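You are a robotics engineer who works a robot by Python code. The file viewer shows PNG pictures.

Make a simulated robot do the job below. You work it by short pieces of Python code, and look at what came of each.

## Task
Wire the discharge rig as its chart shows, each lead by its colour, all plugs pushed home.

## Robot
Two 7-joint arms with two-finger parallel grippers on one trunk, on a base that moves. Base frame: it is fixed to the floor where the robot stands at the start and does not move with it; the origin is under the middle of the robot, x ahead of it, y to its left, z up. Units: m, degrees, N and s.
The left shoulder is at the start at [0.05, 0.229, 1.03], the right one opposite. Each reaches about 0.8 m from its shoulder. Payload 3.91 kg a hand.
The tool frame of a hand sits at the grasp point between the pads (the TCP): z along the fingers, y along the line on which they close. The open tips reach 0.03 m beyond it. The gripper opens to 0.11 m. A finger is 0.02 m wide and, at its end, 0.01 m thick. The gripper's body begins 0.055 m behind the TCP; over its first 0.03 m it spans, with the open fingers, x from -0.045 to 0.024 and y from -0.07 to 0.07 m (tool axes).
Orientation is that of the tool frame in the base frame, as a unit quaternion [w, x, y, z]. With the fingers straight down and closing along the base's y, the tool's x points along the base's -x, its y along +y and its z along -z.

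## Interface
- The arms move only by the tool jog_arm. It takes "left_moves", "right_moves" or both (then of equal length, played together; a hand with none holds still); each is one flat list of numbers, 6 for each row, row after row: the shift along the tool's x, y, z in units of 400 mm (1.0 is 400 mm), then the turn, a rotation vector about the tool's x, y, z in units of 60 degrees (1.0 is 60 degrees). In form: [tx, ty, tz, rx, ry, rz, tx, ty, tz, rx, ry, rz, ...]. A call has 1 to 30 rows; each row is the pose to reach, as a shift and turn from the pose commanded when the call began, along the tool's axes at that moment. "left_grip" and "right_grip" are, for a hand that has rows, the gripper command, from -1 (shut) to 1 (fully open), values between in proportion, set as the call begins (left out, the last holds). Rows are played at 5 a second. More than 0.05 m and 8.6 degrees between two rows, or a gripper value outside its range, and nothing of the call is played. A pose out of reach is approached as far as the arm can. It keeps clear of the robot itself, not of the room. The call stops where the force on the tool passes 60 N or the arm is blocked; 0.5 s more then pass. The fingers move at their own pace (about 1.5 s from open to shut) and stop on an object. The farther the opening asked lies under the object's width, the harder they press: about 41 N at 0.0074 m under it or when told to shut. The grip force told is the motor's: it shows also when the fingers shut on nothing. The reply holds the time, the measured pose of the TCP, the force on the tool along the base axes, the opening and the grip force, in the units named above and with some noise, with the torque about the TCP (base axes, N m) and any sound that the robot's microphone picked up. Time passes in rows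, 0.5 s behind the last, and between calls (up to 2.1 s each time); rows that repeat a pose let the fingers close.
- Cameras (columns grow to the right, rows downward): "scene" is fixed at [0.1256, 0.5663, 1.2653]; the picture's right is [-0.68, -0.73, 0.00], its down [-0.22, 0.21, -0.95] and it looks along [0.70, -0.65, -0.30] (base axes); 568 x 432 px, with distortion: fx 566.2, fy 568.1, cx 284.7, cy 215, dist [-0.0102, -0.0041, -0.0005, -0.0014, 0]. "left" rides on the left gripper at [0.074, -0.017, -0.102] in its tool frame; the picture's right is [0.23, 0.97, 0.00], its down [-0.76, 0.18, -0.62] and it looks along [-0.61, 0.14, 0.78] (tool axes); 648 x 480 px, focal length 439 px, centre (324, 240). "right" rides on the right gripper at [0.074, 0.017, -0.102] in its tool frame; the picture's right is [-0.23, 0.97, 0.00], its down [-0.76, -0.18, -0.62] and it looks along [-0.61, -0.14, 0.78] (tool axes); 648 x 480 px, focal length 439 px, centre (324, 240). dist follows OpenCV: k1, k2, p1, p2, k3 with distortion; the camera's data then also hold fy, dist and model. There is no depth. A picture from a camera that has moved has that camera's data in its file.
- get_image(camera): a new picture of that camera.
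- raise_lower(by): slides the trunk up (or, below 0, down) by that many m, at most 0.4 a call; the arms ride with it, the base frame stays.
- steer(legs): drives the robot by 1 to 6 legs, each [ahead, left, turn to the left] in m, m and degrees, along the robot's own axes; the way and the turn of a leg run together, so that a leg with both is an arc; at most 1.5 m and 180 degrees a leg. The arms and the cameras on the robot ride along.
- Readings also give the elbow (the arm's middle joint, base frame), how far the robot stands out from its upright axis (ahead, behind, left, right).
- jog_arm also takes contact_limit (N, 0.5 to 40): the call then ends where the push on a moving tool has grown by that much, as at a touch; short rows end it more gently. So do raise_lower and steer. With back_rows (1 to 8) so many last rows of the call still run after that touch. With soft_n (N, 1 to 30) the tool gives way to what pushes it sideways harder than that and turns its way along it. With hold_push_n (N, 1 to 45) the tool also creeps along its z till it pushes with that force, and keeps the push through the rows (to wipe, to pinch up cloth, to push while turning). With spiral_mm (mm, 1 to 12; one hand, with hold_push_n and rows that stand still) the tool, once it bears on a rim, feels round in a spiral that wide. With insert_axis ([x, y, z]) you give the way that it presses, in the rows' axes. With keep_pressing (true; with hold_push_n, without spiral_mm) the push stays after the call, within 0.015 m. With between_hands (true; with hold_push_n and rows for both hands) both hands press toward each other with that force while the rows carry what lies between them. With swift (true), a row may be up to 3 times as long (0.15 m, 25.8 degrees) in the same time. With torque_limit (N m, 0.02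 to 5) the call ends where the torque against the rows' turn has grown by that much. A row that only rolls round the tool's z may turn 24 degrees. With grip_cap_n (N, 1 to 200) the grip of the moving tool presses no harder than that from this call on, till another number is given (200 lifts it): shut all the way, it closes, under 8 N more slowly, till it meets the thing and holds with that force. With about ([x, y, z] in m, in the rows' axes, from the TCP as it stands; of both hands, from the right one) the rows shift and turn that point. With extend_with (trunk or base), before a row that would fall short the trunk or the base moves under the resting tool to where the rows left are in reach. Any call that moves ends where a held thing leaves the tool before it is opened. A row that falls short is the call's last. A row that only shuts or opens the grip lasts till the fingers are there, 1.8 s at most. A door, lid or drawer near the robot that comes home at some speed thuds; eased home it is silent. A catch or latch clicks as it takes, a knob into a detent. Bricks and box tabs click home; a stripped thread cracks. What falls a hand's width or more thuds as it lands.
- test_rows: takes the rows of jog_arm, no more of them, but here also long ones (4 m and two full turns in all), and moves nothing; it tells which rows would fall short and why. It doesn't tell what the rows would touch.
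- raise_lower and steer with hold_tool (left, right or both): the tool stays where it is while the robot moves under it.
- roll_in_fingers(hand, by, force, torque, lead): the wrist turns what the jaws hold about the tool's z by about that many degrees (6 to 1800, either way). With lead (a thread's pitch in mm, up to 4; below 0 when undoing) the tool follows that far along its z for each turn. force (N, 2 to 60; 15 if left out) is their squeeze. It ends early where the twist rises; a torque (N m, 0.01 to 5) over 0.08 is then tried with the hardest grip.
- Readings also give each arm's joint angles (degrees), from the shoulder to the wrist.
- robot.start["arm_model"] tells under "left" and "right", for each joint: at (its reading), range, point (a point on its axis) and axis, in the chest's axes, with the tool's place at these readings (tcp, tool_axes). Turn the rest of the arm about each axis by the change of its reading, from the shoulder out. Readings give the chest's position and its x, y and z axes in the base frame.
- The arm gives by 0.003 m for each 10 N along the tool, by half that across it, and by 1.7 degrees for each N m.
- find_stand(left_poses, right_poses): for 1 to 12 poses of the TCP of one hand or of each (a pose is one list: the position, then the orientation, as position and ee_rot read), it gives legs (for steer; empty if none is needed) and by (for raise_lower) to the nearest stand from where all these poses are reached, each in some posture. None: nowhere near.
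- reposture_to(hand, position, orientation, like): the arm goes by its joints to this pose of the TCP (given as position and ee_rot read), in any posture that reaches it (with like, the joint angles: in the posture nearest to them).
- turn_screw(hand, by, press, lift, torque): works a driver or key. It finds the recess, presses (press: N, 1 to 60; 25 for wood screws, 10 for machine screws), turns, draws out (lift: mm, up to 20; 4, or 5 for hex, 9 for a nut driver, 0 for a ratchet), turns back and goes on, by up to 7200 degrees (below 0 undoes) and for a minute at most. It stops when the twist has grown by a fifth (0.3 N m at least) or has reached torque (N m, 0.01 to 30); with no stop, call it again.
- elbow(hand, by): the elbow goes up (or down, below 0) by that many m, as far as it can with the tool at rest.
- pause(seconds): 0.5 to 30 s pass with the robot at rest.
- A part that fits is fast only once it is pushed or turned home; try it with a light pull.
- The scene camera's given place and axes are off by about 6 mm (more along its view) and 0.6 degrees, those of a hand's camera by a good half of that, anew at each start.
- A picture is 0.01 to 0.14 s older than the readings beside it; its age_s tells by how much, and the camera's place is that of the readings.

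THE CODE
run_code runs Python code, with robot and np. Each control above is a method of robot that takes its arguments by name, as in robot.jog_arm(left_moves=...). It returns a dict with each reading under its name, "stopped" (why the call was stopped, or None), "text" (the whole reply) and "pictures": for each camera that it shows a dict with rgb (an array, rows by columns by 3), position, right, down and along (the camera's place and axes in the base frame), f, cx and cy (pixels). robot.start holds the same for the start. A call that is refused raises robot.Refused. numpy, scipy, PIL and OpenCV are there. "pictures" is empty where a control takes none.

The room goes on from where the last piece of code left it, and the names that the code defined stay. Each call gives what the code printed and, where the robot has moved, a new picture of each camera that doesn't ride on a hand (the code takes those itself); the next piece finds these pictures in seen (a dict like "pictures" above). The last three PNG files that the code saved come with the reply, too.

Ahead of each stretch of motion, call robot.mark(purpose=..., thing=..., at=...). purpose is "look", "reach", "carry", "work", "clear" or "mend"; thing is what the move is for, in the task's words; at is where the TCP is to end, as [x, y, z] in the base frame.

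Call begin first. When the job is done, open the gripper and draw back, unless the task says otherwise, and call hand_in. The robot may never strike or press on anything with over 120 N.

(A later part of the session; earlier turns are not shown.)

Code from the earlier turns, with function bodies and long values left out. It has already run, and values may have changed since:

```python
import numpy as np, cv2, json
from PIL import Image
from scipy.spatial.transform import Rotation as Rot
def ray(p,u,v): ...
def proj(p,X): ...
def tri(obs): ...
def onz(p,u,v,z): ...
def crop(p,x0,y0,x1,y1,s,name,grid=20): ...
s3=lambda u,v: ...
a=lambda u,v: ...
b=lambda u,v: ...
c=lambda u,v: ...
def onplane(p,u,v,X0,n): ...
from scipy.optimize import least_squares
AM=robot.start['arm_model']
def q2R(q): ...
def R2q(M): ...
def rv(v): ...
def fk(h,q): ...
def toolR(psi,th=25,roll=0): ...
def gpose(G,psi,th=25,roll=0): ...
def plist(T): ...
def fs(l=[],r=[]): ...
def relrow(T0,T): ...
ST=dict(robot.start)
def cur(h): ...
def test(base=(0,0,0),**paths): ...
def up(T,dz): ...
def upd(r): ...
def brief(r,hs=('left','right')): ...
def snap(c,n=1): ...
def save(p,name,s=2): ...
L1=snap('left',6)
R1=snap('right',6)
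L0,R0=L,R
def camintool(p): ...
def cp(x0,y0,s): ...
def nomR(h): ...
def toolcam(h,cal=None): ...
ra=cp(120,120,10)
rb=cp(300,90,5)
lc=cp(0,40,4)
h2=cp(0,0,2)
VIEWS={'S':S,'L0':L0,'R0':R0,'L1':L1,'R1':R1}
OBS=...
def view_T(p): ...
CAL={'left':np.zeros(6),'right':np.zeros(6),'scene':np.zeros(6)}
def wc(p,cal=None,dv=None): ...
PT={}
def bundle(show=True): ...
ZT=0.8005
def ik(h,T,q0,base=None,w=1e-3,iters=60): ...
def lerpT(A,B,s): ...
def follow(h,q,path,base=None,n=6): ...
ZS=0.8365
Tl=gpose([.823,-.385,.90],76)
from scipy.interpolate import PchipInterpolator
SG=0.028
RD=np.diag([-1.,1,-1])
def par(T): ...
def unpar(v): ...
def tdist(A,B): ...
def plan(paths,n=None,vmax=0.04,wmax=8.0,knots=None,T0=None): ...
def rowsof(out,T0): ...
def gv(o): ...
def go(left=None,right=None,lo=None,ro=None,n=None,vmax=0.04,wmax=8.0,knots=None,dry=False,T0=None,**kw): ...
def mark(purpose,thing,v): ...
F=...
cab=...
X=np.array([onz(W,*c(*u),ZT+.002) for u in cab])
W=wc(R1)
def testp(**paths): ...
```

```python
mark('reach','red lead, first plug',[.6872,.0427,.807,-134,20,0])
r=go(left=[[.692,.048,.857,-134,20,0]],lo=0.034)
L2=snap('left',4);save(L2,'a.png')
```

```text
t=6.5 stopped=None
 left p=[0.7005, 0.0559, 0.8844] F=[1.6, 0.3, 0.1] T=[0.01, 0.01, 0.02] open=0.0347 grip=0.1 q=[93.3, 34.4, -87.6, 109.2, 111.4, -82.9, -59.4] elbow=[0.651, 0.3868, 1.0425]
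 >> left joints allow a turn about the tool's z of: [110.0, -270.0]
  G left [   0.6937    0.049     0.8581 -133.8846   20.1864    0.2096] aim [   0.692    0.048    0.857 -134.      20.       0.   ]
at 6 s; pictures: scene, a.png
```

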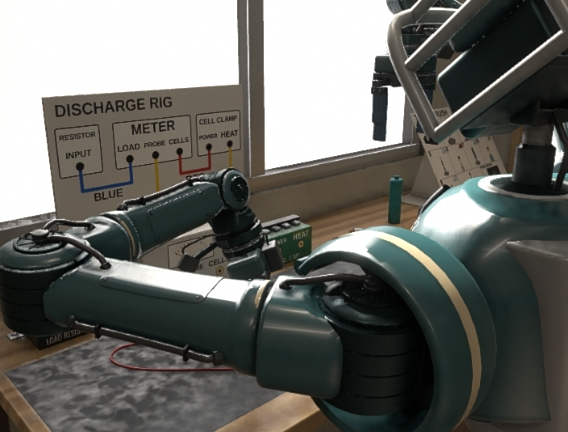

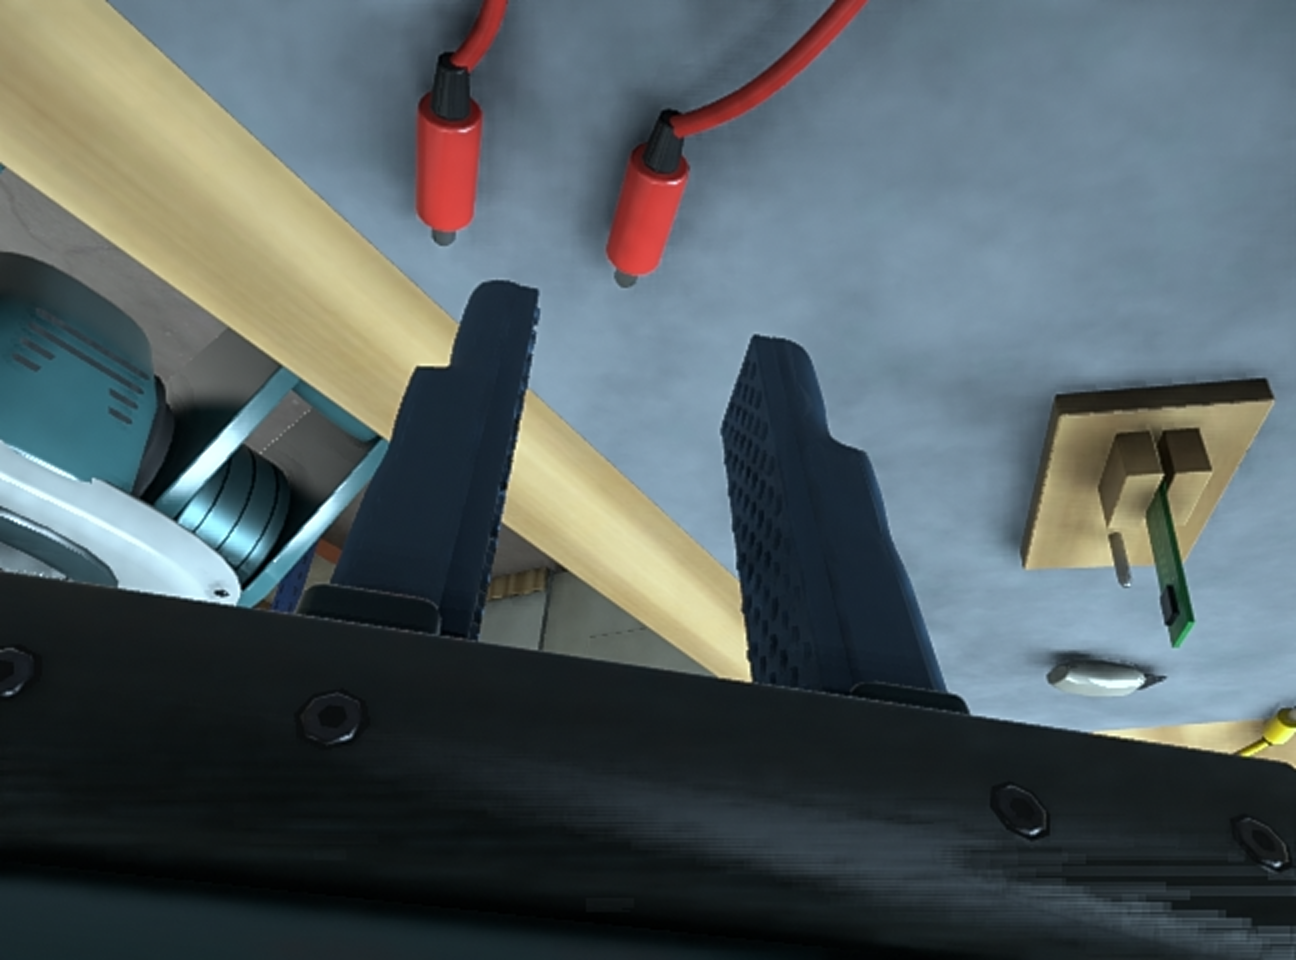

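```python
from scipy.spatial import ConvexHull
def projN(p,X):
    d=np.asarray(X,float)-p['position'];z=d@p['along']
    if 'dist' in p: return np.array([proj(p,x) for x in X])
    return np.stack([p['cx']+p['f']*(d@p['right'])/z,p['cy']+p['f']*(d@p['down'])/z],1)
def axis_of(psi,pitch=0):
    psi,pitch=np.radians([psi,pitch]);return np.array([np.cos(psi)*np.cos(pitch),np.sin(psi)*np.cos(pitch),np.sin(pitch)])
def circ(C,ax,r,n=48):
    e1=np.cross(ax,[0,0,1.]);e1/=np.linalg.norm(e1);e2=np.cross(ax,e1);t=np.linspace(0,2*np.pi,n,endpoint=False)
    return C+r*(np.outer(np.cos(t),e1)+np.outer(np.sin(t),e2))
def cylpts(F,ax,r,Lb,ch=0.0005):
    return np.vstack([circ(F,ax,r-ch),circ(F-ch*ax,ax,r),circ(F-(Lb-ch)*ax,ax,r),circ(F-Lb*ax,ax,r-ch)])
def sdist(P2,Q):
    eq=ConvexHull(P2).equations;return (Q@eq[:,:2].T+eq[:,2]).max(1)
def chroma(rgb,col):
    f=rgb.astype(np.float32);r_,g_,b_=f[...,0],f[...,1],f[...,2]
    return {'red':r_-(g_+b_)/2,'blue':b_-(r_+g_)/2,'yellow':(r_+g_)/2-b_}[col]
def edges(p,W,F,ax,r,Lb,col,rng=3.0,n=90,thr=4):
    P2=projN(W,cylpts(F,ax,r,Lb));hv=P2[ConvexHull(P2).vertices];hv=np.vstack([hv,hv[:1]])
    s=np.concatenate([[0],np.cumsum(np.linalg.norm(np.diff(hv,axis=0),axis=1))]);u=np.linspace(0,s[-1],n,endpoint=False)
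    at=lambda u:np.stack([np.interp(u%s[-1],s,hv[:,0]),np.interp(u%s[-1],s,hv[:,1])],1)
    Q=at(u);Tn=at(u+.5)-at(u-.5);Nn=np.stack([Tn[:,1],-Tn[:,0]],1);Nn/=np.linalg.norm(Nn,axis=1)[:,None]
    ch=chroma(p['rgb'],col);ts=np.arange(-rng-1,rng+1.01,.125);out=[]
    G=Q[:,None,:]+ts[None,:,None]*Nn[:,None,:]
    V=cv2.remap(ch,G[...,0].astype(np.float32),G[...,1].astype(np.float32),cv2.INTER_CUBIC)
    D=V[:,:-16]-V[:,16:];tc=ts[8:-8]
    for i in range(n):
        k=D[i].argmax()
        if D[i,k]>thr*4 and 0<k<len(tc)-1: out.append(Q[i]+tc[k]*Nn[i])
    return np.array(out)
def fitplug(views,x0,col,free,rngs=(6,3,2),prior=None):
    # x: front-face centre xyz, heading, pitch, radius, length ; views: (picture, camera)
    x=np.array(x0,float);sc=np.array([1e-3,1e-3,1e-3,1,1,1e-3,1e-3])
    for rng in rngs:
        E=[edges(p,W,x[:3],axis_of(x[3],x[4]),x[5],x[6],col,rng) for p,W in views]
        def f(d):
            y=x.copy();y[free]+=d*sc[free]
            r=[sdist(projN(W,cylpts(y[:3],axis_of(y[3],y[4]),y[5],y[6])),e) for (p,W),e in zip(views,E) if len(e)]
            if prior is not None: r.append(prior(y))
            return np.concatenate(r)
        so=least_squares(f,np.zeros(len(free)),loss='cauchy',f_scale=0.4,diff_step=None);x[free]+=so.x*sc[free]
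    return x,float(np.median(np.abs(so.fun))),E
def draw(p,W,box,s,name,cyl=(),pts=(),E=None,circles=()):
    x0,y0,x1,y1=box;im=cv2.resize(p['rgb'][y0:y1,x0:x1],None,fx=s,fy=s,interpolation=cv2.INTER_CUBIC).copy()
    tf=lambda Q:np.round(((np.array(Q)-[x0,y0]+.5)*s-.5)*16).astype(np.int32)
    for (F,ax,r,Lb) in cyl:
        P2=projN(W,cylpts(F,ax,r,Lb));cv2.polylines(im,[tf(P2[ConvexHull(P2).vertices])],True,(0,255,0),1,cv2.LINE_AA,4)
    for (C,ax,r) in circles: cv2.polylines(im,[tf(projN(W,circ(C,ax,r)))],True,(0,255,255),1,cv2.LINE_AA,4)
    for X in pts: cv2.circle(im,tuple(int(v) for v in tf(proj(W,X))),40,(255,0,255),1,cv2.LINE_AA,4)
    if E is not None:
        for e in E: cv2.circle(im,tuple(int(v) for v in tf(e)),16,(255,255,0),-1,cv2.LINE_AA,4)
    Image.fromarray(im).save(name)
VIEWS['L2']=L2
OBS['pin']['L2']=h2(1127,583)
OBS['jig2']={'L0':c(437,385),'R1':h2(1003,65),'L2':h2(1057,414)}
OBS['jig1']['L2']=h2(1274,399)
OBS['jig3']={'L0':c(160,272),'R1':h2(812,49),'L2':h2(1026,568)}
bundle()
res={}
for nm,x0 in (('r1',[.6765,.0315,.807,-134,0,.0062,.027]),('r2',[.6464,.0608,.807,-135,0,.0062,.027])):
    x,e,E=fitplug([(L2,wc(L2))],x0,'red',[0,1,3,5,6],rngs=(10,6,3,2));print(nm,x,e)
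    x,e,E=fitplug([(L2,wc(L2)),(L0,wc(L0))],x,'red',[0,1,2,3,5,6]);print(nm,x,e);res[nm]=x
draw(L2,wc(L2),(190,10,380,160),7,'a.png',cyl=[(x[:3],axis_of(x[3]),x[5],x[6]) for x in res.values()]+[(x[:3]+.0095*axis_of(x[3]),axis_of(x[3]),.00275,.0095) for x in res.values()],E=E[0])
crop(seen['scene'],160,160,320,300,7,'b.png')
```

```text
cost 47.16868980623636 n 195 finger [0.0096 0.0274 0.0555]
left [1.0872 1.931  0.6974] [-0.0412  0.2396  0.0335]
right [-2.9037  2.3963  2.5005] [-0.4146 -0.0535 -0.1524]
scene [ 2.5511 -4.5086 -1.3625] [-0.3499 -0.3833 -0.148 ]
L0 [-0.16 -0.04 -0.04] [-0.01  0.04 -0.01]; R0 [-0.04  0.01 -0.04] [ 0.    0.01 -0.  ]; L1 [ 0.19 -0.06 -0.04] [ 0.01 -0.03  0.01]; R1 [0.02 0.1  0.13] [ 0.01 -0.01  0.01]; L2 [-0.04  0.03  0.  ] [-0.    0.   -0.01]; 
{('jig1', 'L0'): [1.4, 0.3], ('jig1', 'S'): [-0.4, -1.3], ('jig3', 'L0'): [-7.0, -2.0], ('jig3', 'R1'): [1.2, 1.1]}
HEAT [ 0.957  -0.267   0.8379]
POWER [ 0.9573 -0.1991  0.8379]
CELLS [ 0.9583 -0.0454  0.8378]
PROBE [0.9587 0.0167 0.8374]
LOAD [0.9589 0.0787 0.8375]
INPUT [0.9601 0.256  0.8374]
shaft [ 0.8329 -0.0135  0.9155]
mtop [ 0.8324 -0.0135  0.8713]
matc [ 0.6182 -0.3697  0.8014]
matc2 [ 0.9311 -0.3724  0.8021]
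pin [ 0.751  -0.1386  0.8258]
jig1 [ 0.7943 -0.0826  0.8078]
y1tip [ 0.8393 -0.3537  0.8083]
y2tip [ 0.8006 -0.3443  0.8054]
metBR [ 0.9601 -0.0815  0.8025]
metBL [0.9595 0.1154 0.8044]
metTR [ 0.9606 -0.0825  0.9243]
metTL [0.9598 0.1154 0.925 ]
clBL [ 0.9582 -0.1633  0.8047]
clBR [ 0.9595 -0.3021  0.8022]
resBR [0.961  0.2081 0.8028]
b1 [ 0.6536 -0.453   0.8094]
jig2 [ 0.7467 -0.0677  0.8074]
jig3 [ 0.7211 -0.1517  0.8087]
r1 [   0.6759    0.0308    0.807  -134.6559    0.        0.0061    0.0263] 0.10726205486530205
r1 [   0.6779    0.0334    0.8104 -134.7074    0.        0.006     0.0257] 0.14208757472607658
r2 [   0.6461    0.0604    0.807  -135.1954    0.        0.0061    0.0263] 0.11465378905900758
r2 [   0.6486    0.0621    0.8101 -135.2076    0.        0.006     0.0257] 0.1415071805209891
at 6 s; pictures: a.png, b.png
```

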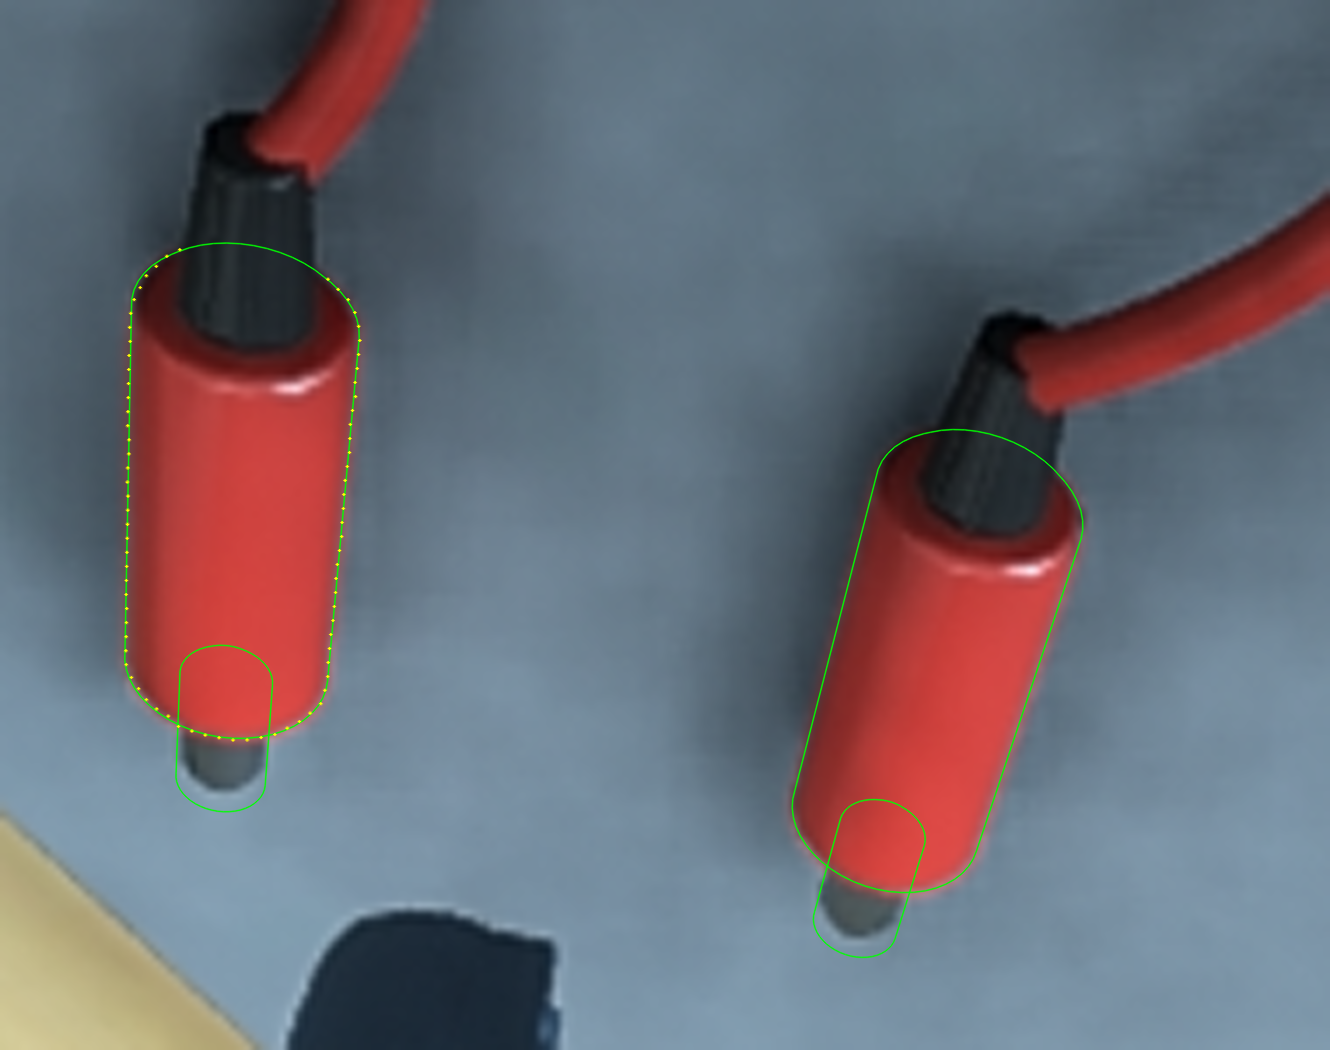

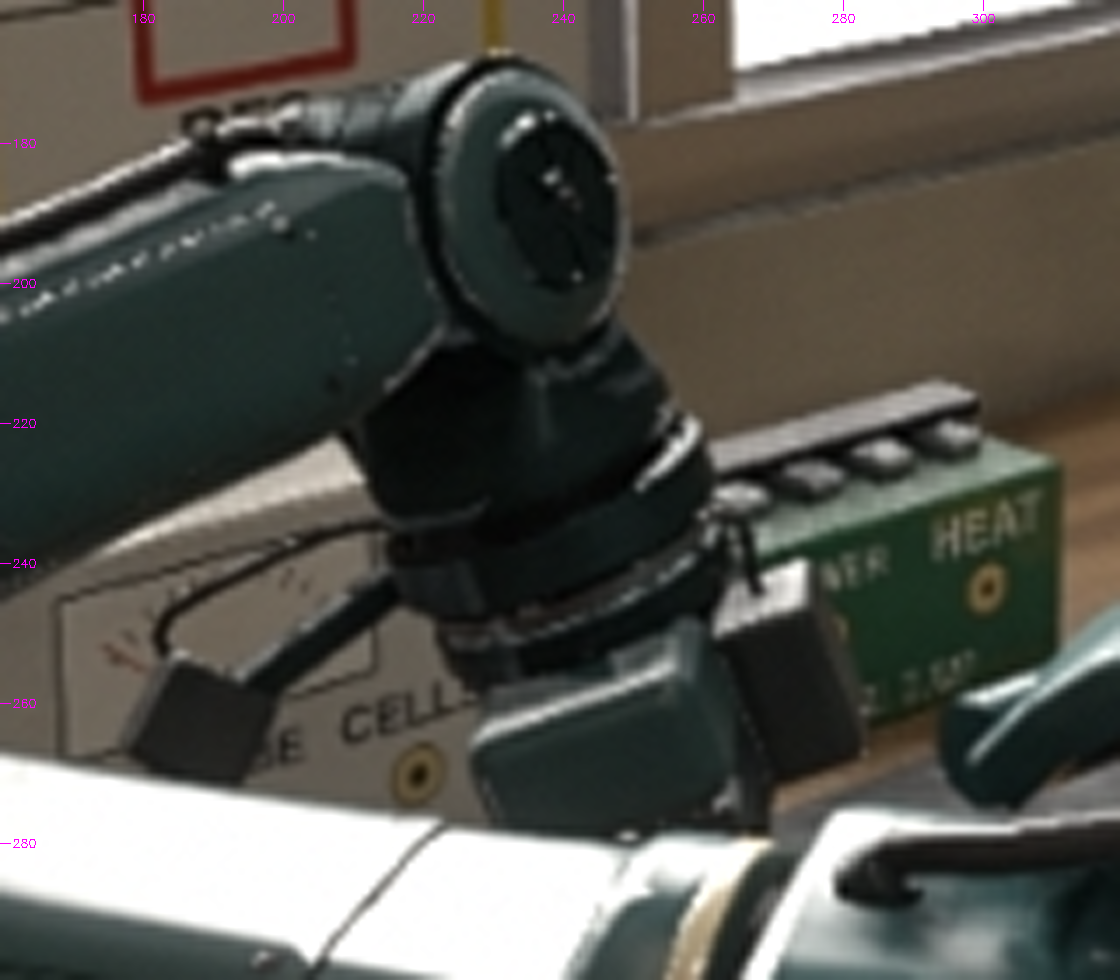

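```python
def rowsgo(h,vs,T0=None,show=True,o=None,**kw):
    T0=T0 or cur(h)
    rows=[float(x) for v in vs for x in relrow(T0,unpar(np.array(v,float)))]
    if o is not None: kw[h+'_grip']=gv(o)
    r=upd(getattr(robot,'jog_arm')(**{h+'_moves':rows},**kw))
    if show: brief(r,[h]);print('  G',par(cur(h)),'aim',np.array(vs[-1]))
    return r
def best(h,p=None):
    p=p or snap(h);return view_T(p)
T0=view_T(L2);v0=par(T0);print(v0)
g=np.array([.688,.0436,.8088,-134.6,20,0])
vs=[v0+(g+[0,0,.005,0,0,0]-v0)*s for s in np.linspace(0,1,10)[1:]]+[g+[0,0,d,0,0,0] for d in (.004,.003,.002,.001,0,-.001,-.002,-.003,-.004)]
mark('reach','red lead, first plug',g)
r=rowsgo('left',vs,T0,contact_limit=2.5)
L3=snap('left',4);save(L3,'a.png');print(par(view_T(L3)))
```

```text
[   0.6934    0.0488    0.8573 -133.9005   20.1933    0.2933]
t=10.3 stopped=None
 left p=[0.6958, 0.0503, 0.8314] F=[-0.3, -0.4, 0.2] T=[0.05, 0.02, 0.02] open=0.0347 grip=0.0 q=[87.9, 33.8, -90.7, 110.5, 104.4, -78.4, -59.8] elbow=[0.6516, 0.3837, 1.0145]
 >> left joints allow a turn about the tool's z of: [110.0, -270.0]
  G [   0.6892    0.0435    0.805  -134.8351   19.6982   -0.2903] aim [   0.688     0.0436    0.8048 -134.6      20.        0.    ]
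[   0.6889    0.043     0.8049 -134.7537   19.6774   -0.3038]
at 10 s; pictures: scene, a.png
```

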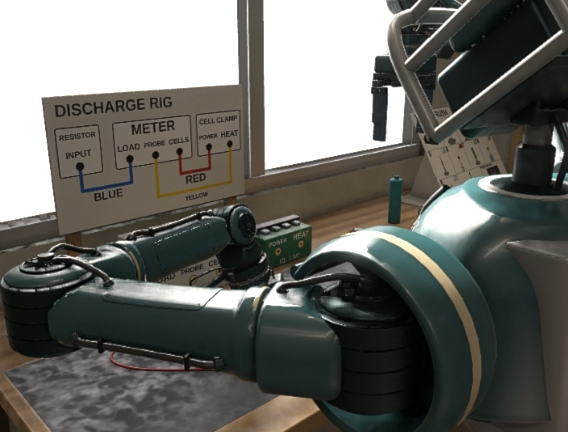

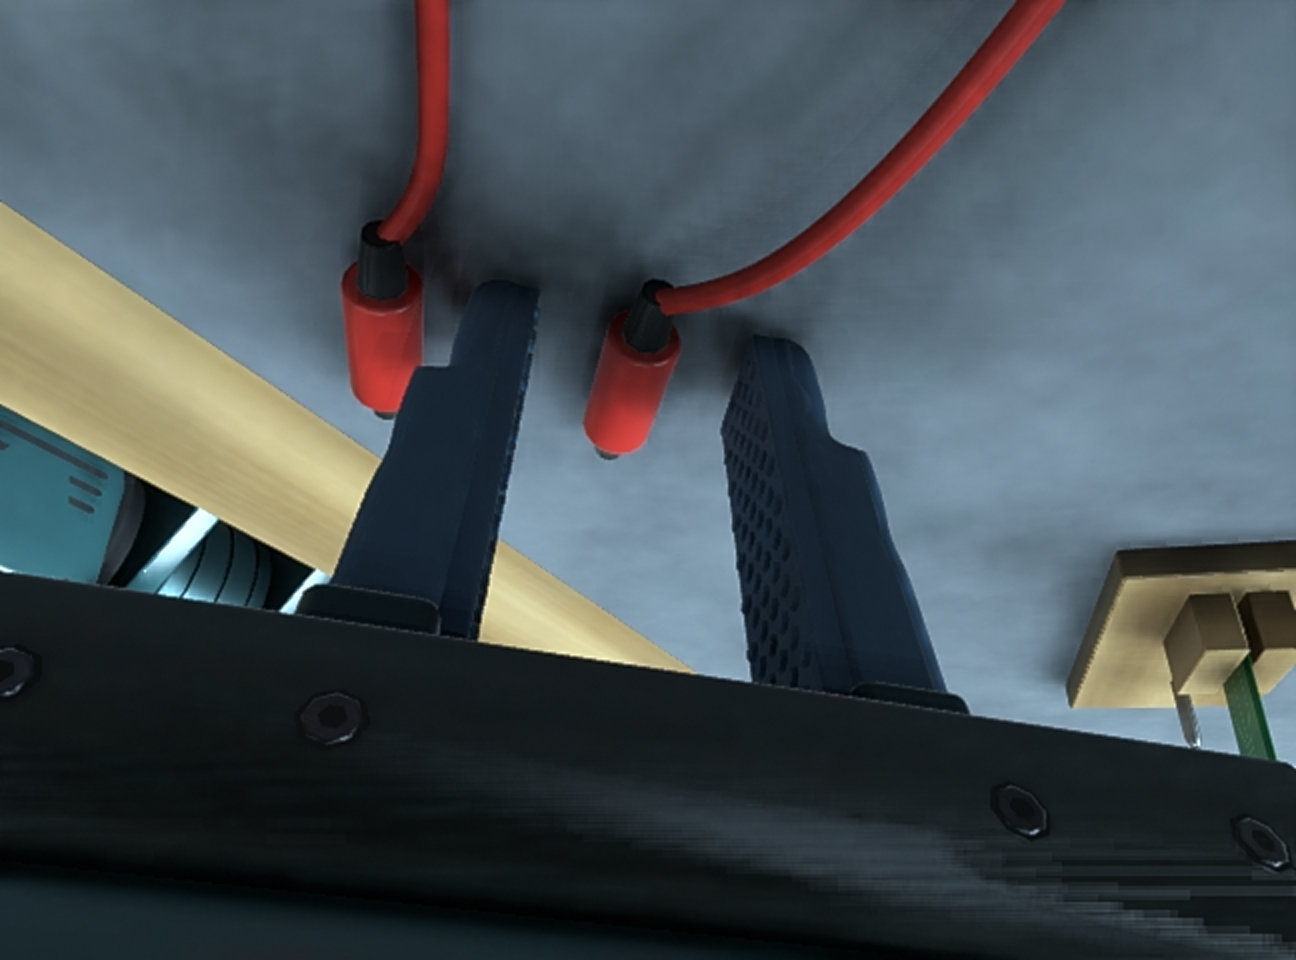

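```python
VIEWS['L3']=L3
del OBS['jig3']['L0']
OBS['pin']['L3']=h2(1197,746);OBS['jig2']['L3']=h2(1122,579);OBS['jig3']['L3']=h2(1071,707)
OBS['r1e']={'L2':h2(672,120),'L3':h2(657,291),'L0':c(886,338),'S':a(1348,774)}
OBS['r2e']={'L2':h2(453,63),'L3':h2(378,233),'L0':c(1009,274),'S':a(1338,850)}
bundle()
for nm in res:
    for vs_ in ((L2,L3),(L0,L2,L3)):
        x,e,E=fitplug([(p,wc(p)) for p in vs_],res[nm],'red',[0,1,2,3,4,5,6],rngs=(6,4,3,2));print(nm,x,e)
    res[nm]=x
T=view_T(L3);x=res['r1'];print('front in tool',T[1].T@(x[:3]-T[0]),'axis',T[1].T@axis_of(x[3],x[4]))
draw(L3,wc(L3),(150,90,440,260),5,'a.png',cyl=[(x[:3],axis_of(x[3],x[4]),x[5],x[6]) for x in res.values()],pts=[T[0]+T[1]@[sx*.01,sy*.01735,.03] for sx in(-1,1) for sy in(-1,1)])
```

```text
cost 26.100029723662267 n 221 finger [0.0096 0.0274 0.0553]
left [0.6216 1.9815 1.3141] [-0.0336  0.2752 -0.0221]
right [-3.1815  2.1468  2.9805] [-0.4553 -0.0433 -0.1982]
scene [ 3.3172 -4.5933 -1.5116] [-0.345  -0.3415 -0.1426]
L0 [-0.11  0.04 -0.03] [0.   0.02 0.02]; R0 [-0.03 -0.01 -0.01] [-0.    0.01 -0.  ]; L1 [ 0.15  0.   -0.01] [ 0.02 -0.02  0.01]; R1 [-0.01  0.11  0.14] [ 0.02 -0.01  0.01]; L2 [ 0.26  0.01 -0.05] [-0.02 -0.02 -0.05]; L3 [-0.29 -0.12 -0.03] [0.04 0.02 0.02]; 
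{('jig1', 'L0'): [1.0, 0.3], ('jig1', 'S'): [-0.3, -1.4]}
HEAT [ 0.9573 -0.2666  0.8372]
POWER [ 0.9576 -0.1987  0.8373]
CELLS [ 0.9583 -0.0449  0.8373]
PROBE [0.9587 0.0171 0.8369]
LOAD [0.9588 0.0791 0.8371]
INPUT [0.9598 0.2563 0.837 ]
shaft [ 0.833  -0.0132  0.9149]
mtop [ 0.8325 -0.0131  0.8707]
matc [ 0.6185 -0.3694  0.8009]
matc2 [ 0.9313 -0.3719  0.8015]
pin [ 0.7511 -0.1382  0.8258]
jig1 [ 0.7942 -0.0822  0.8078]
y1tip [ 0.8395 -0.3533  0.8077]
y2tip [ 0.8009 -0.344   0.8048]
metBR [ 0.9602 -0.0811  0.802 ]
metBL [0.9594 0.1157 0.804 ]
metTR [ 0.9607 -0.0821  0.9237]
metTL [0.9597 0.1158 0.9244]
clBL [ 0.9583 -0.1629  0.8042]
clBR [ 0.9596 -0.3017  0.8016]
resBR [0.9608 0.2084 0.8024]
b1 [ 0.654  -0.4527  0.8089]
jig2 [ 0.7468 -0.0674  0.8076]
jig3 [ 0.7207 -0.1525  0.8076]
r1e [0.701  0.0558 0.8059]
r2e [0.6718 0.0852 0.8064]
r1 [   0.6763    0.0307    0.8067 -134.1856   -3.2178    0.006     0.027 ] 0.23905620518266346
r1 [   0.6764    0.0308    0.807  -134.4179   -1.4545    0.006     0.0265] 0.24553450031936563
r2 [   0.6428    0.0576    0.8021 -135.6069   -1.8224    0.0063    0.0268] 0.1433683261276002
r2 [   0.6464    0.0598    0.8067 -135.7039   -1.6705    0.0059    0.0269] 0.2974732612896105
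front in tool [-0.0172 -0.0002  0.0319] axis [-0.9327  0.0057  0.3605]
at 10 s; pictures: a.png
```

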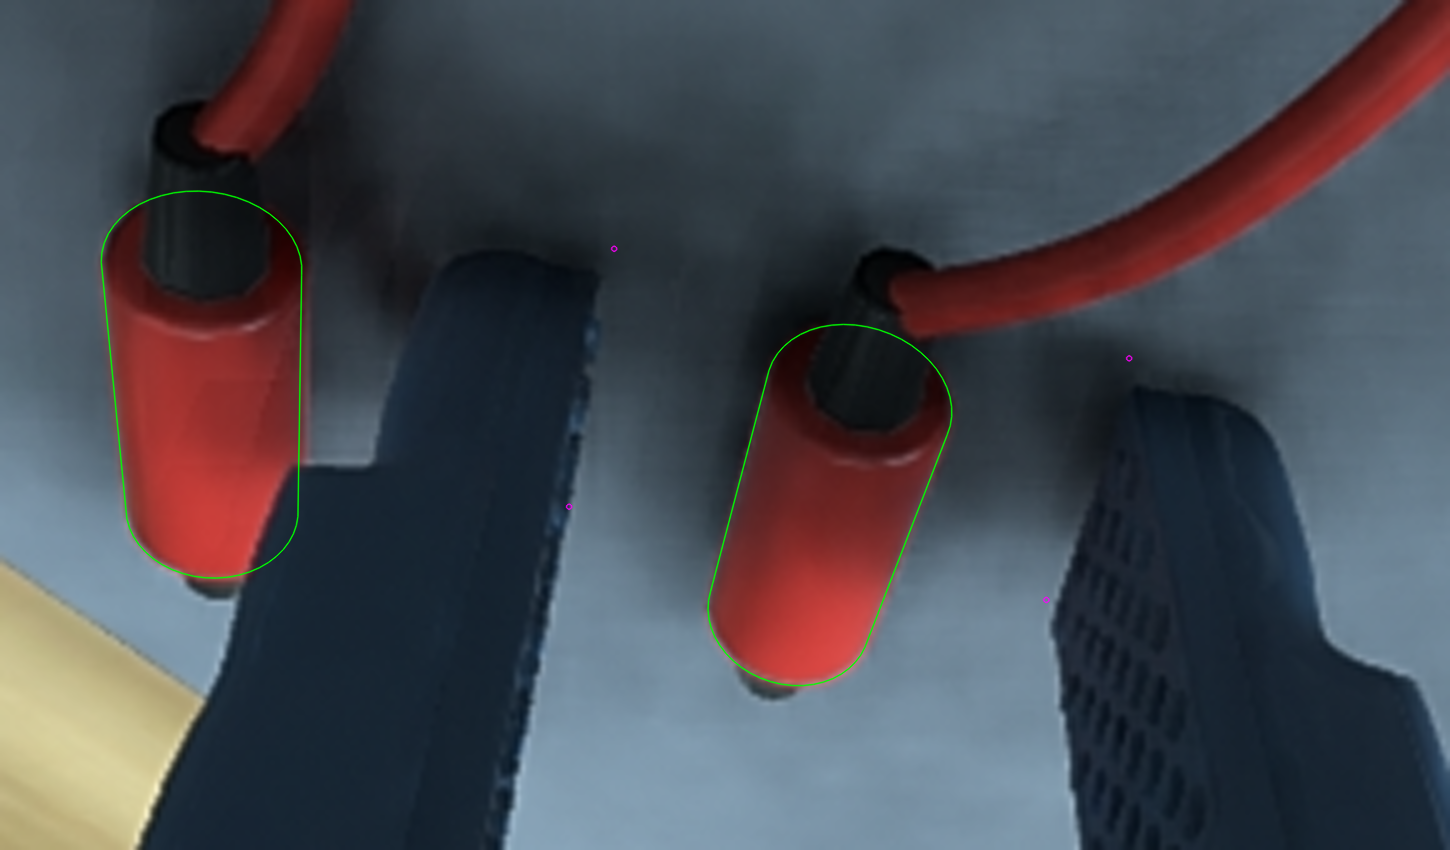

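```python
def grip(h,o,**kw):
    r=upd(robot.jog_arm(**{h+'_moves':[0]*6,h+'_grip':gv(o)},**kw));brief(r,[h]);return r
r=grip('left',0)
L4=snap('left',4);crop(L4,200,90,440,280,5,'a.png')
```

```text
t=11.1 stopped=None
 left p=[0.6958, 0.0503, 0.8314] F=[-0.2, -0.1, 1.1] T=[0.0, -0.02, 0.02] open=0.0108 grip=41.2 q=[87.9, 33.8, -90.7, 110.5, 104.4, -78.4, -59.8] elbow=[0.6516, 0.3837, 1.0145]
 >> left joints allow a turn about the tool's z of: [110.0, -270.0]
at 11 s; pictures: scene, a.png
```

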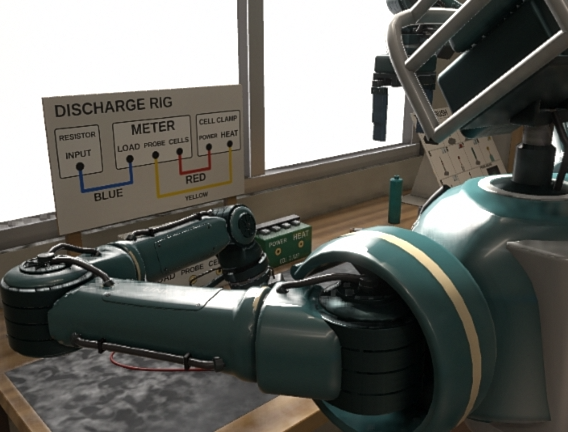

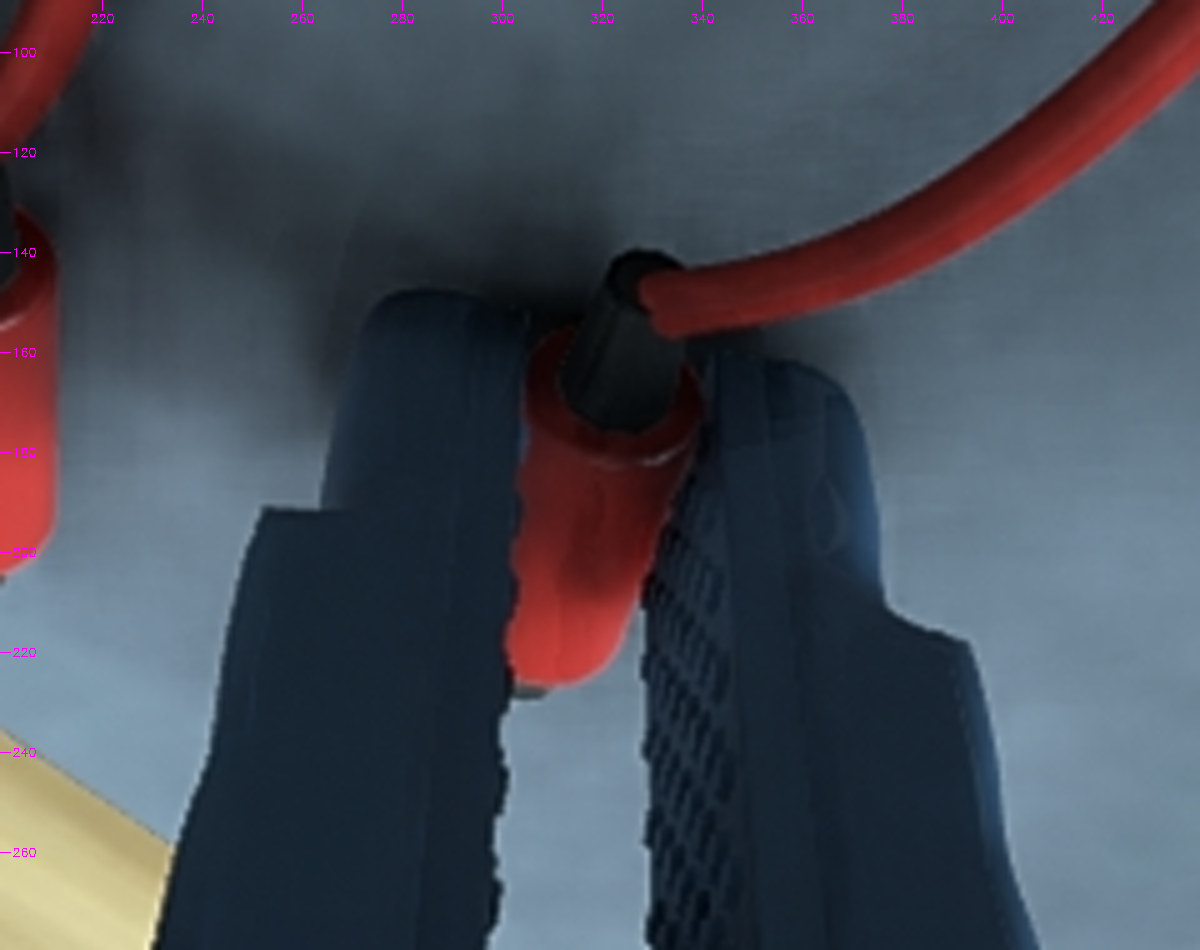

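```python
mark('carry','red lead, first plug',[.80,.30,1.0,-90,20,0])
r=go(left=[[.697,.052,.875,-134,20,0],[.755,.16,.97,-115,20,0],[.80,.30,1.0,-90,20,0]],right=[[.645,-.11,1.0,-75,15,0]],ro=0.034,vmax=0.03)
L5=snap('left',4);R2=snap('right',4);save(L5,'a.png');save(R2,'b.png')
```

```text
t=15.2 stopped=None
 left p=[0.7982, 0.3086, 1.0251] F=[0.3, -0.3, -0.2] T=[-0.01, -0.02, 0.02] open=0.0108 grip=41.3 q=[107.2, 59.9, -81.8, 86.0, 115.6, -103.0, -55.6] elbow=[0.5458, 0.4868, 1.0843]
 right p=[0.6434, -0.1022, 1.0248] F=[-0.4, 0.3, -0.5] T=[0.02, -0.05, -0.03] open=0.0335 grip=0.0 q=[146.5, 23.7, -111.3, 116.6, -47.9, 89.3, -27.9] elbow=[0.5478, -0.3374, 1.2655]
 >> left joints allow a turn about the tool's z of: [120.0, -230.0]
 >> right joints allow a turn about the tool's z of: [220.0, -160.0]
  G left [  0.7982   0.299    0.9988 -89.6949  20.1236   0.1365] aim [  0.8   0.3   1.  -90.   20.    0. ]
  G right [  0.6451  -0.1093   0.9978 -75.1238  15.0387   0.326 ] aim [  0.645  -0.11    1.    -75.     15.      0.   ]
at 15 s; pictures: scene, a.png, b.png
```

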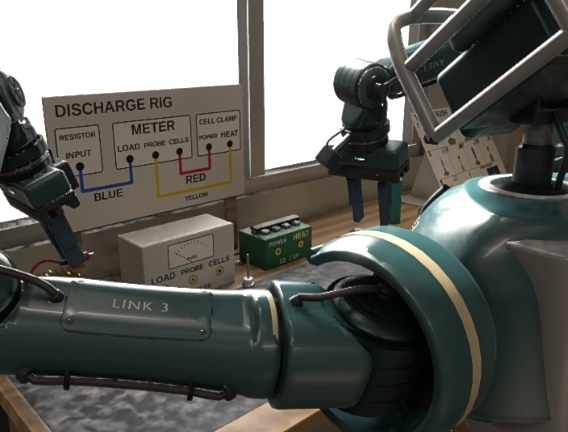

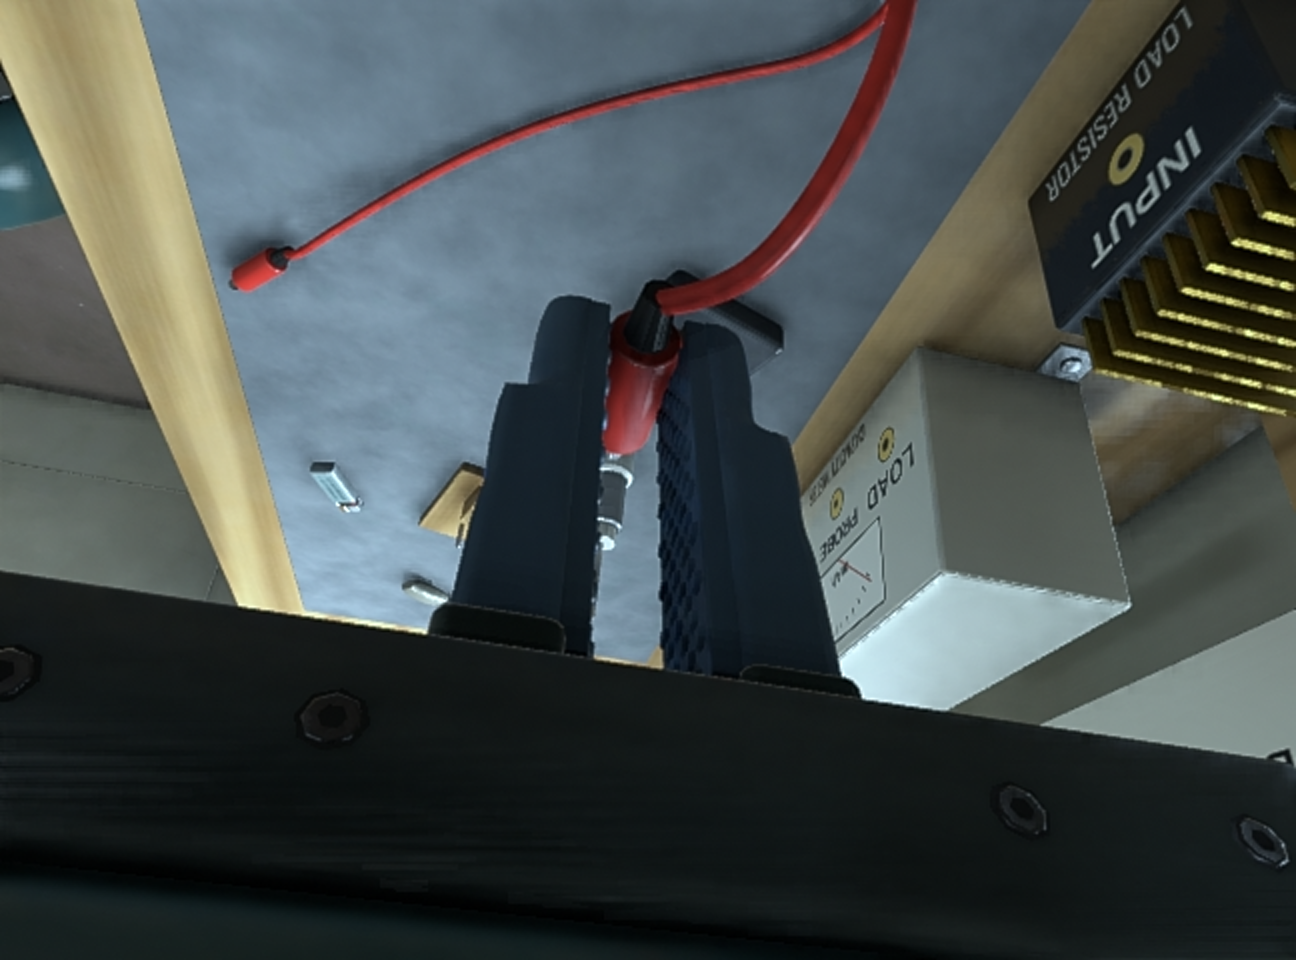

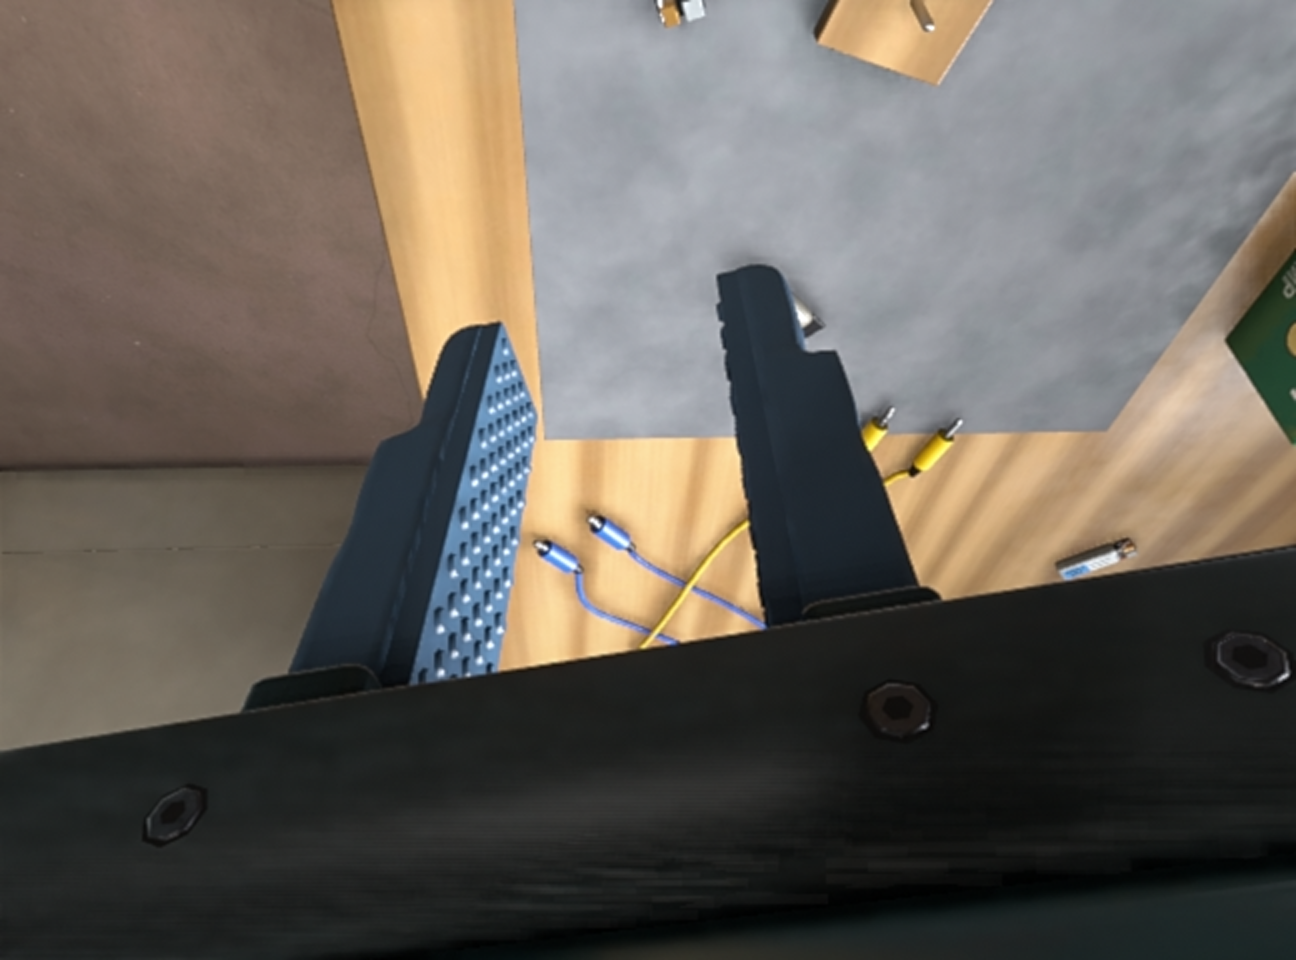

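```python
def ringfit(p,uv0,rad=14,W=None,C0=None,R_=0.0085):
    # centre of the brass ring round a socket, by its outer edge, as a circle in the plane x=const
    W=W or wc(p);C=onplane(W,*uv0,C0,np.array([1.,0,0]));ax=np.array([1.,0,0]);r=R_
    f=p['rgb'].astype(np.float32);ch=f[...,0]-f[...,2]
    for rng in (4,2.5,2):
        Q=projN(W,circ(C,ax,r,60));Tn=np.roll(Q,-1,0)-np.roll(Q,1,0);Nn=np.stack([Tn[:,1],-Tn[:,0]],1);Nn/=np.linalg.norm(Nn,axis=1)[:,None]
        if np.mean(np.sum(Nn*(Q-Q.mean(0)),1))<0: Nn=-Nn
        ts=np.arange(-rng-1,rng+1.01,.125);G=Q[:,None,:]+ts[None,:,None]*Nn[:,None,:]
        V=cv2.remap(ch,G[...,0].astype(np.float32),G[...,1].astype(np.float32),cv2.INTER_CUBIC);D=V[:,:-16]-V[:,16:];tc=ts[8:-8]
        k=D.argmax(1);m=D.max(1);ok=(m>max(8,.4*np.percentile(m,75)))&(k>0)&(k<len(tc)-1)
        E=(Q+tc[k][:,None]*Nn)[ok]
        so=least_squares(lambda d:sdist(projN(W,circ(C+[0,d[0]*1e-3,d[1]*1e-3],ax,r+d[2]*1e-3,72)),E),np.zeros(3),loss='cauchy',f_scale=.4)
        C=C+[0,so.x[0]*1e-3,so.x[1]*1e-3];r+=so.x[2]*1e-3
    return tuple(proj(W,C)),r,len(E),float(np.median(np.abs(so.fun))),C,E
VIEWS['L5']=L5;VIEWS['R2']=R2
for n,v in (('INPUT','L5'),('LOAD','L5'),('PROBE','L5'),('HEAT','R1'),('POWER','R1'),('CELLS','L1'),('PROBE','L1'),('LOAD','L1'),('POWER','L1'),('INPUT','L1')):
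    p=VIEWS[v];uv=proj(wc(p),PT[n]);o=ringfit(p,uv,C0=PT[n]);print(n,v,uv,np.array(o[0]),o[1:4],OBS[n].get(v))
    if v=='L5': OBS[n][v]=o[0]
OBS['metTL']['L5']=h2(944,571);OBS['metBL']['L5']=h2(919,348);OBS['resBR']['L5']=h2(1029,198)
OBS['pin']['R2']=h2(928,27);OBS['jig3']['R2']=h2(818,41);OBS['matc']['R2']=h2(544,439);OBS['matc2']['R2']=h2(1108,430);OBS['y1tip']['R2']=h2(960,420);OBS['y2tip']['R2']=h2(892,408);OBS['clBR']['R2']=h2(1227,340);OBS['b1']['R2']=h2(610,533)
bundle()
x0=res['r2'].copy();x0[4]=0;x0[2]=.807
print(proj(wc(L5),x0[:3]))
x,e,E=fitplug([(L5,wc(L5))],x0,'red',[0,1,3],rngs=(8,5,3,2));print(x,e)
draw(L5,wc(L5),(90,100,190,170),10,'a.png',cyl=[(x[:3],axis_of(x[3],x[4]),x[5],x[6])])
crop(seen['scene'],0,220,140,320,8,'b.png')
```

```text
INPUT L5 [560.8817  79.5591] [562.3835  79.2396] (np.float64(0.008210020103631286), 60, 0.12823780198328905) None
LOAD L5 [441.439 221.997] [442.524  221.9174] (np.float64(0.008065571777523456), 60, 0.23667103220935815) None
PROBE L5 [416.7635 251.4859] [417.7962 251.5236] (np.float64(0.007998915417609848), 60, 0.14284294699200473) None
HEAT R1 [337.9288 259.4597] [338.0758 259.3983] (np.float64(0.008427020878640053), 60, 0.11982979356437795) (338.0, 259.2)
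POWER R1 [393.4823 249.6308] [393.5458 249.67  ] (np.float64(0.008580014733269909), 60, 0.1582289025218131) (393.6, 249.6)
CELLS L1 [204.9287 169.2055] [205.0673 169.2039] (np.float64(0.008157695071844408), 60, 0.20141182276636016) (204.875, 169.125)
PROBE L1 [255.6332 179.1379] [255.4699 179.2093] (np.float64(0.008031191734976902), 60, 0.15553113186368694) (255.625, 179.125)
LOAD L1 [304.6481 188.8755] [304.4658 188.8897] (np.float64(0.008162809499115908), 60, 0.14496788732546406) (304.625, 188.875)
POWER L1 [ 71.8555 142.6694] [ 71.8921 142.9266] (np.float64(0.008442027244744918), 60, 0.2730941953849282) (71.625, 142.625)
INPUT L1 [436.4079 215.1878] [436.3749 215.0985] (np.float64(0.008486448121173714), 60, 0.22967278342538577) (436.375, 215.125)
cost 35.39194507037821 n 261 finger [0.0096 0.0281 0.0554]
left [0.8595 2.0261 1.6626] [-0.0248  0.2511  0.0191]
right [-2.9206  2.2542  3.3176] [-0.4564 -0.0684 -0.1803]
scene [ 2.1807 -3.6114 -0.4151] [-0.3582 -0.2794 -0.1166]
L0 [-0.13  0.1  -0.03] [0.01 0.03 0.03]; R0 [-0.07  0.   -0.06] [ 0.01  0.02 -0.01]; L1 [0.23 0.06 0.09] [ 0.03 -0.04  0.01]; R1 [-0.08  0.07  0.19] [ 0.01 -0.01 -0.01]; L2 [ 0.32 -0.01 -0.01] [-0.02 -0.03 -0.05]; L3 [-0.24 -0.16 -0.01] [0.03 0.02 0.02]; L5 [-0.24 -0.06 -0.12] [ 0.01  0.02 -0.04]; R2 [ 0.22  0.03 -0.03] [-0.01  0.    0.03]; 
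{('jig1', 'L0'): [1.1, 0.3], ('jig1', 'S'): [-0.3, -1.5]}
HEAT [ 0.9574 -0.2669  0.8368]
POWER [ 0.9578 -0.1989  0.8368]
CELLS [ 0.9588 -0.0451  0.8366]
PROBE [0.9591 0.017  0.8363]
LOAD [0.9592 0.0792 0.8365]
INPUT [0.9603 0.2565 0.8364]
shaft [ 0.8331 -0.0132  0.9146]
mtop [ 0.8326 -0.0131  0.8704]
matc [ 0.6172 -0.3688  0.8019]
matc2 [ 0.9324 -0.3724  0.8004]
pin [ 0.751  -0.1385  0.8254]
jig1 [ 0.7942 -0.0822  0.8075]
y1tip [ 0.8391 -0.3534  0.8073]
y2tip [ 0.7997 -0.3437  0.806 ]
metBR [ 0.9605 -0.0812  0.8014]
metBL [0.9611 0.1158 0.8027]
metTR [ 0.961  -0.0822  0.9233]
metTL [0.9613 0.1159 0.9236]
clBL [ 0.9586 -0.1631  0.8036]
clBR [ 0.9602 -0.3019  0.8014]
resBR [0.9615 0.2088 0.801 ]
b1 [ 0.6535 -0.4526  0.8085]
jig2 [ 0.7468 -0.0675  0.8073]
jig3 [ 0.7208 -0.1524  0.8074]
r1e [0.701  0.0557 0.8054]
r2e [0.6718 0.0852 0.8059]
[131.6674 147.4366]
[   0.6359    0.0693    0.807  -165.1429    0.        0.0059    0.0269] 0.4305277652817381
at 15 s; pictures: a.png, b.png
```

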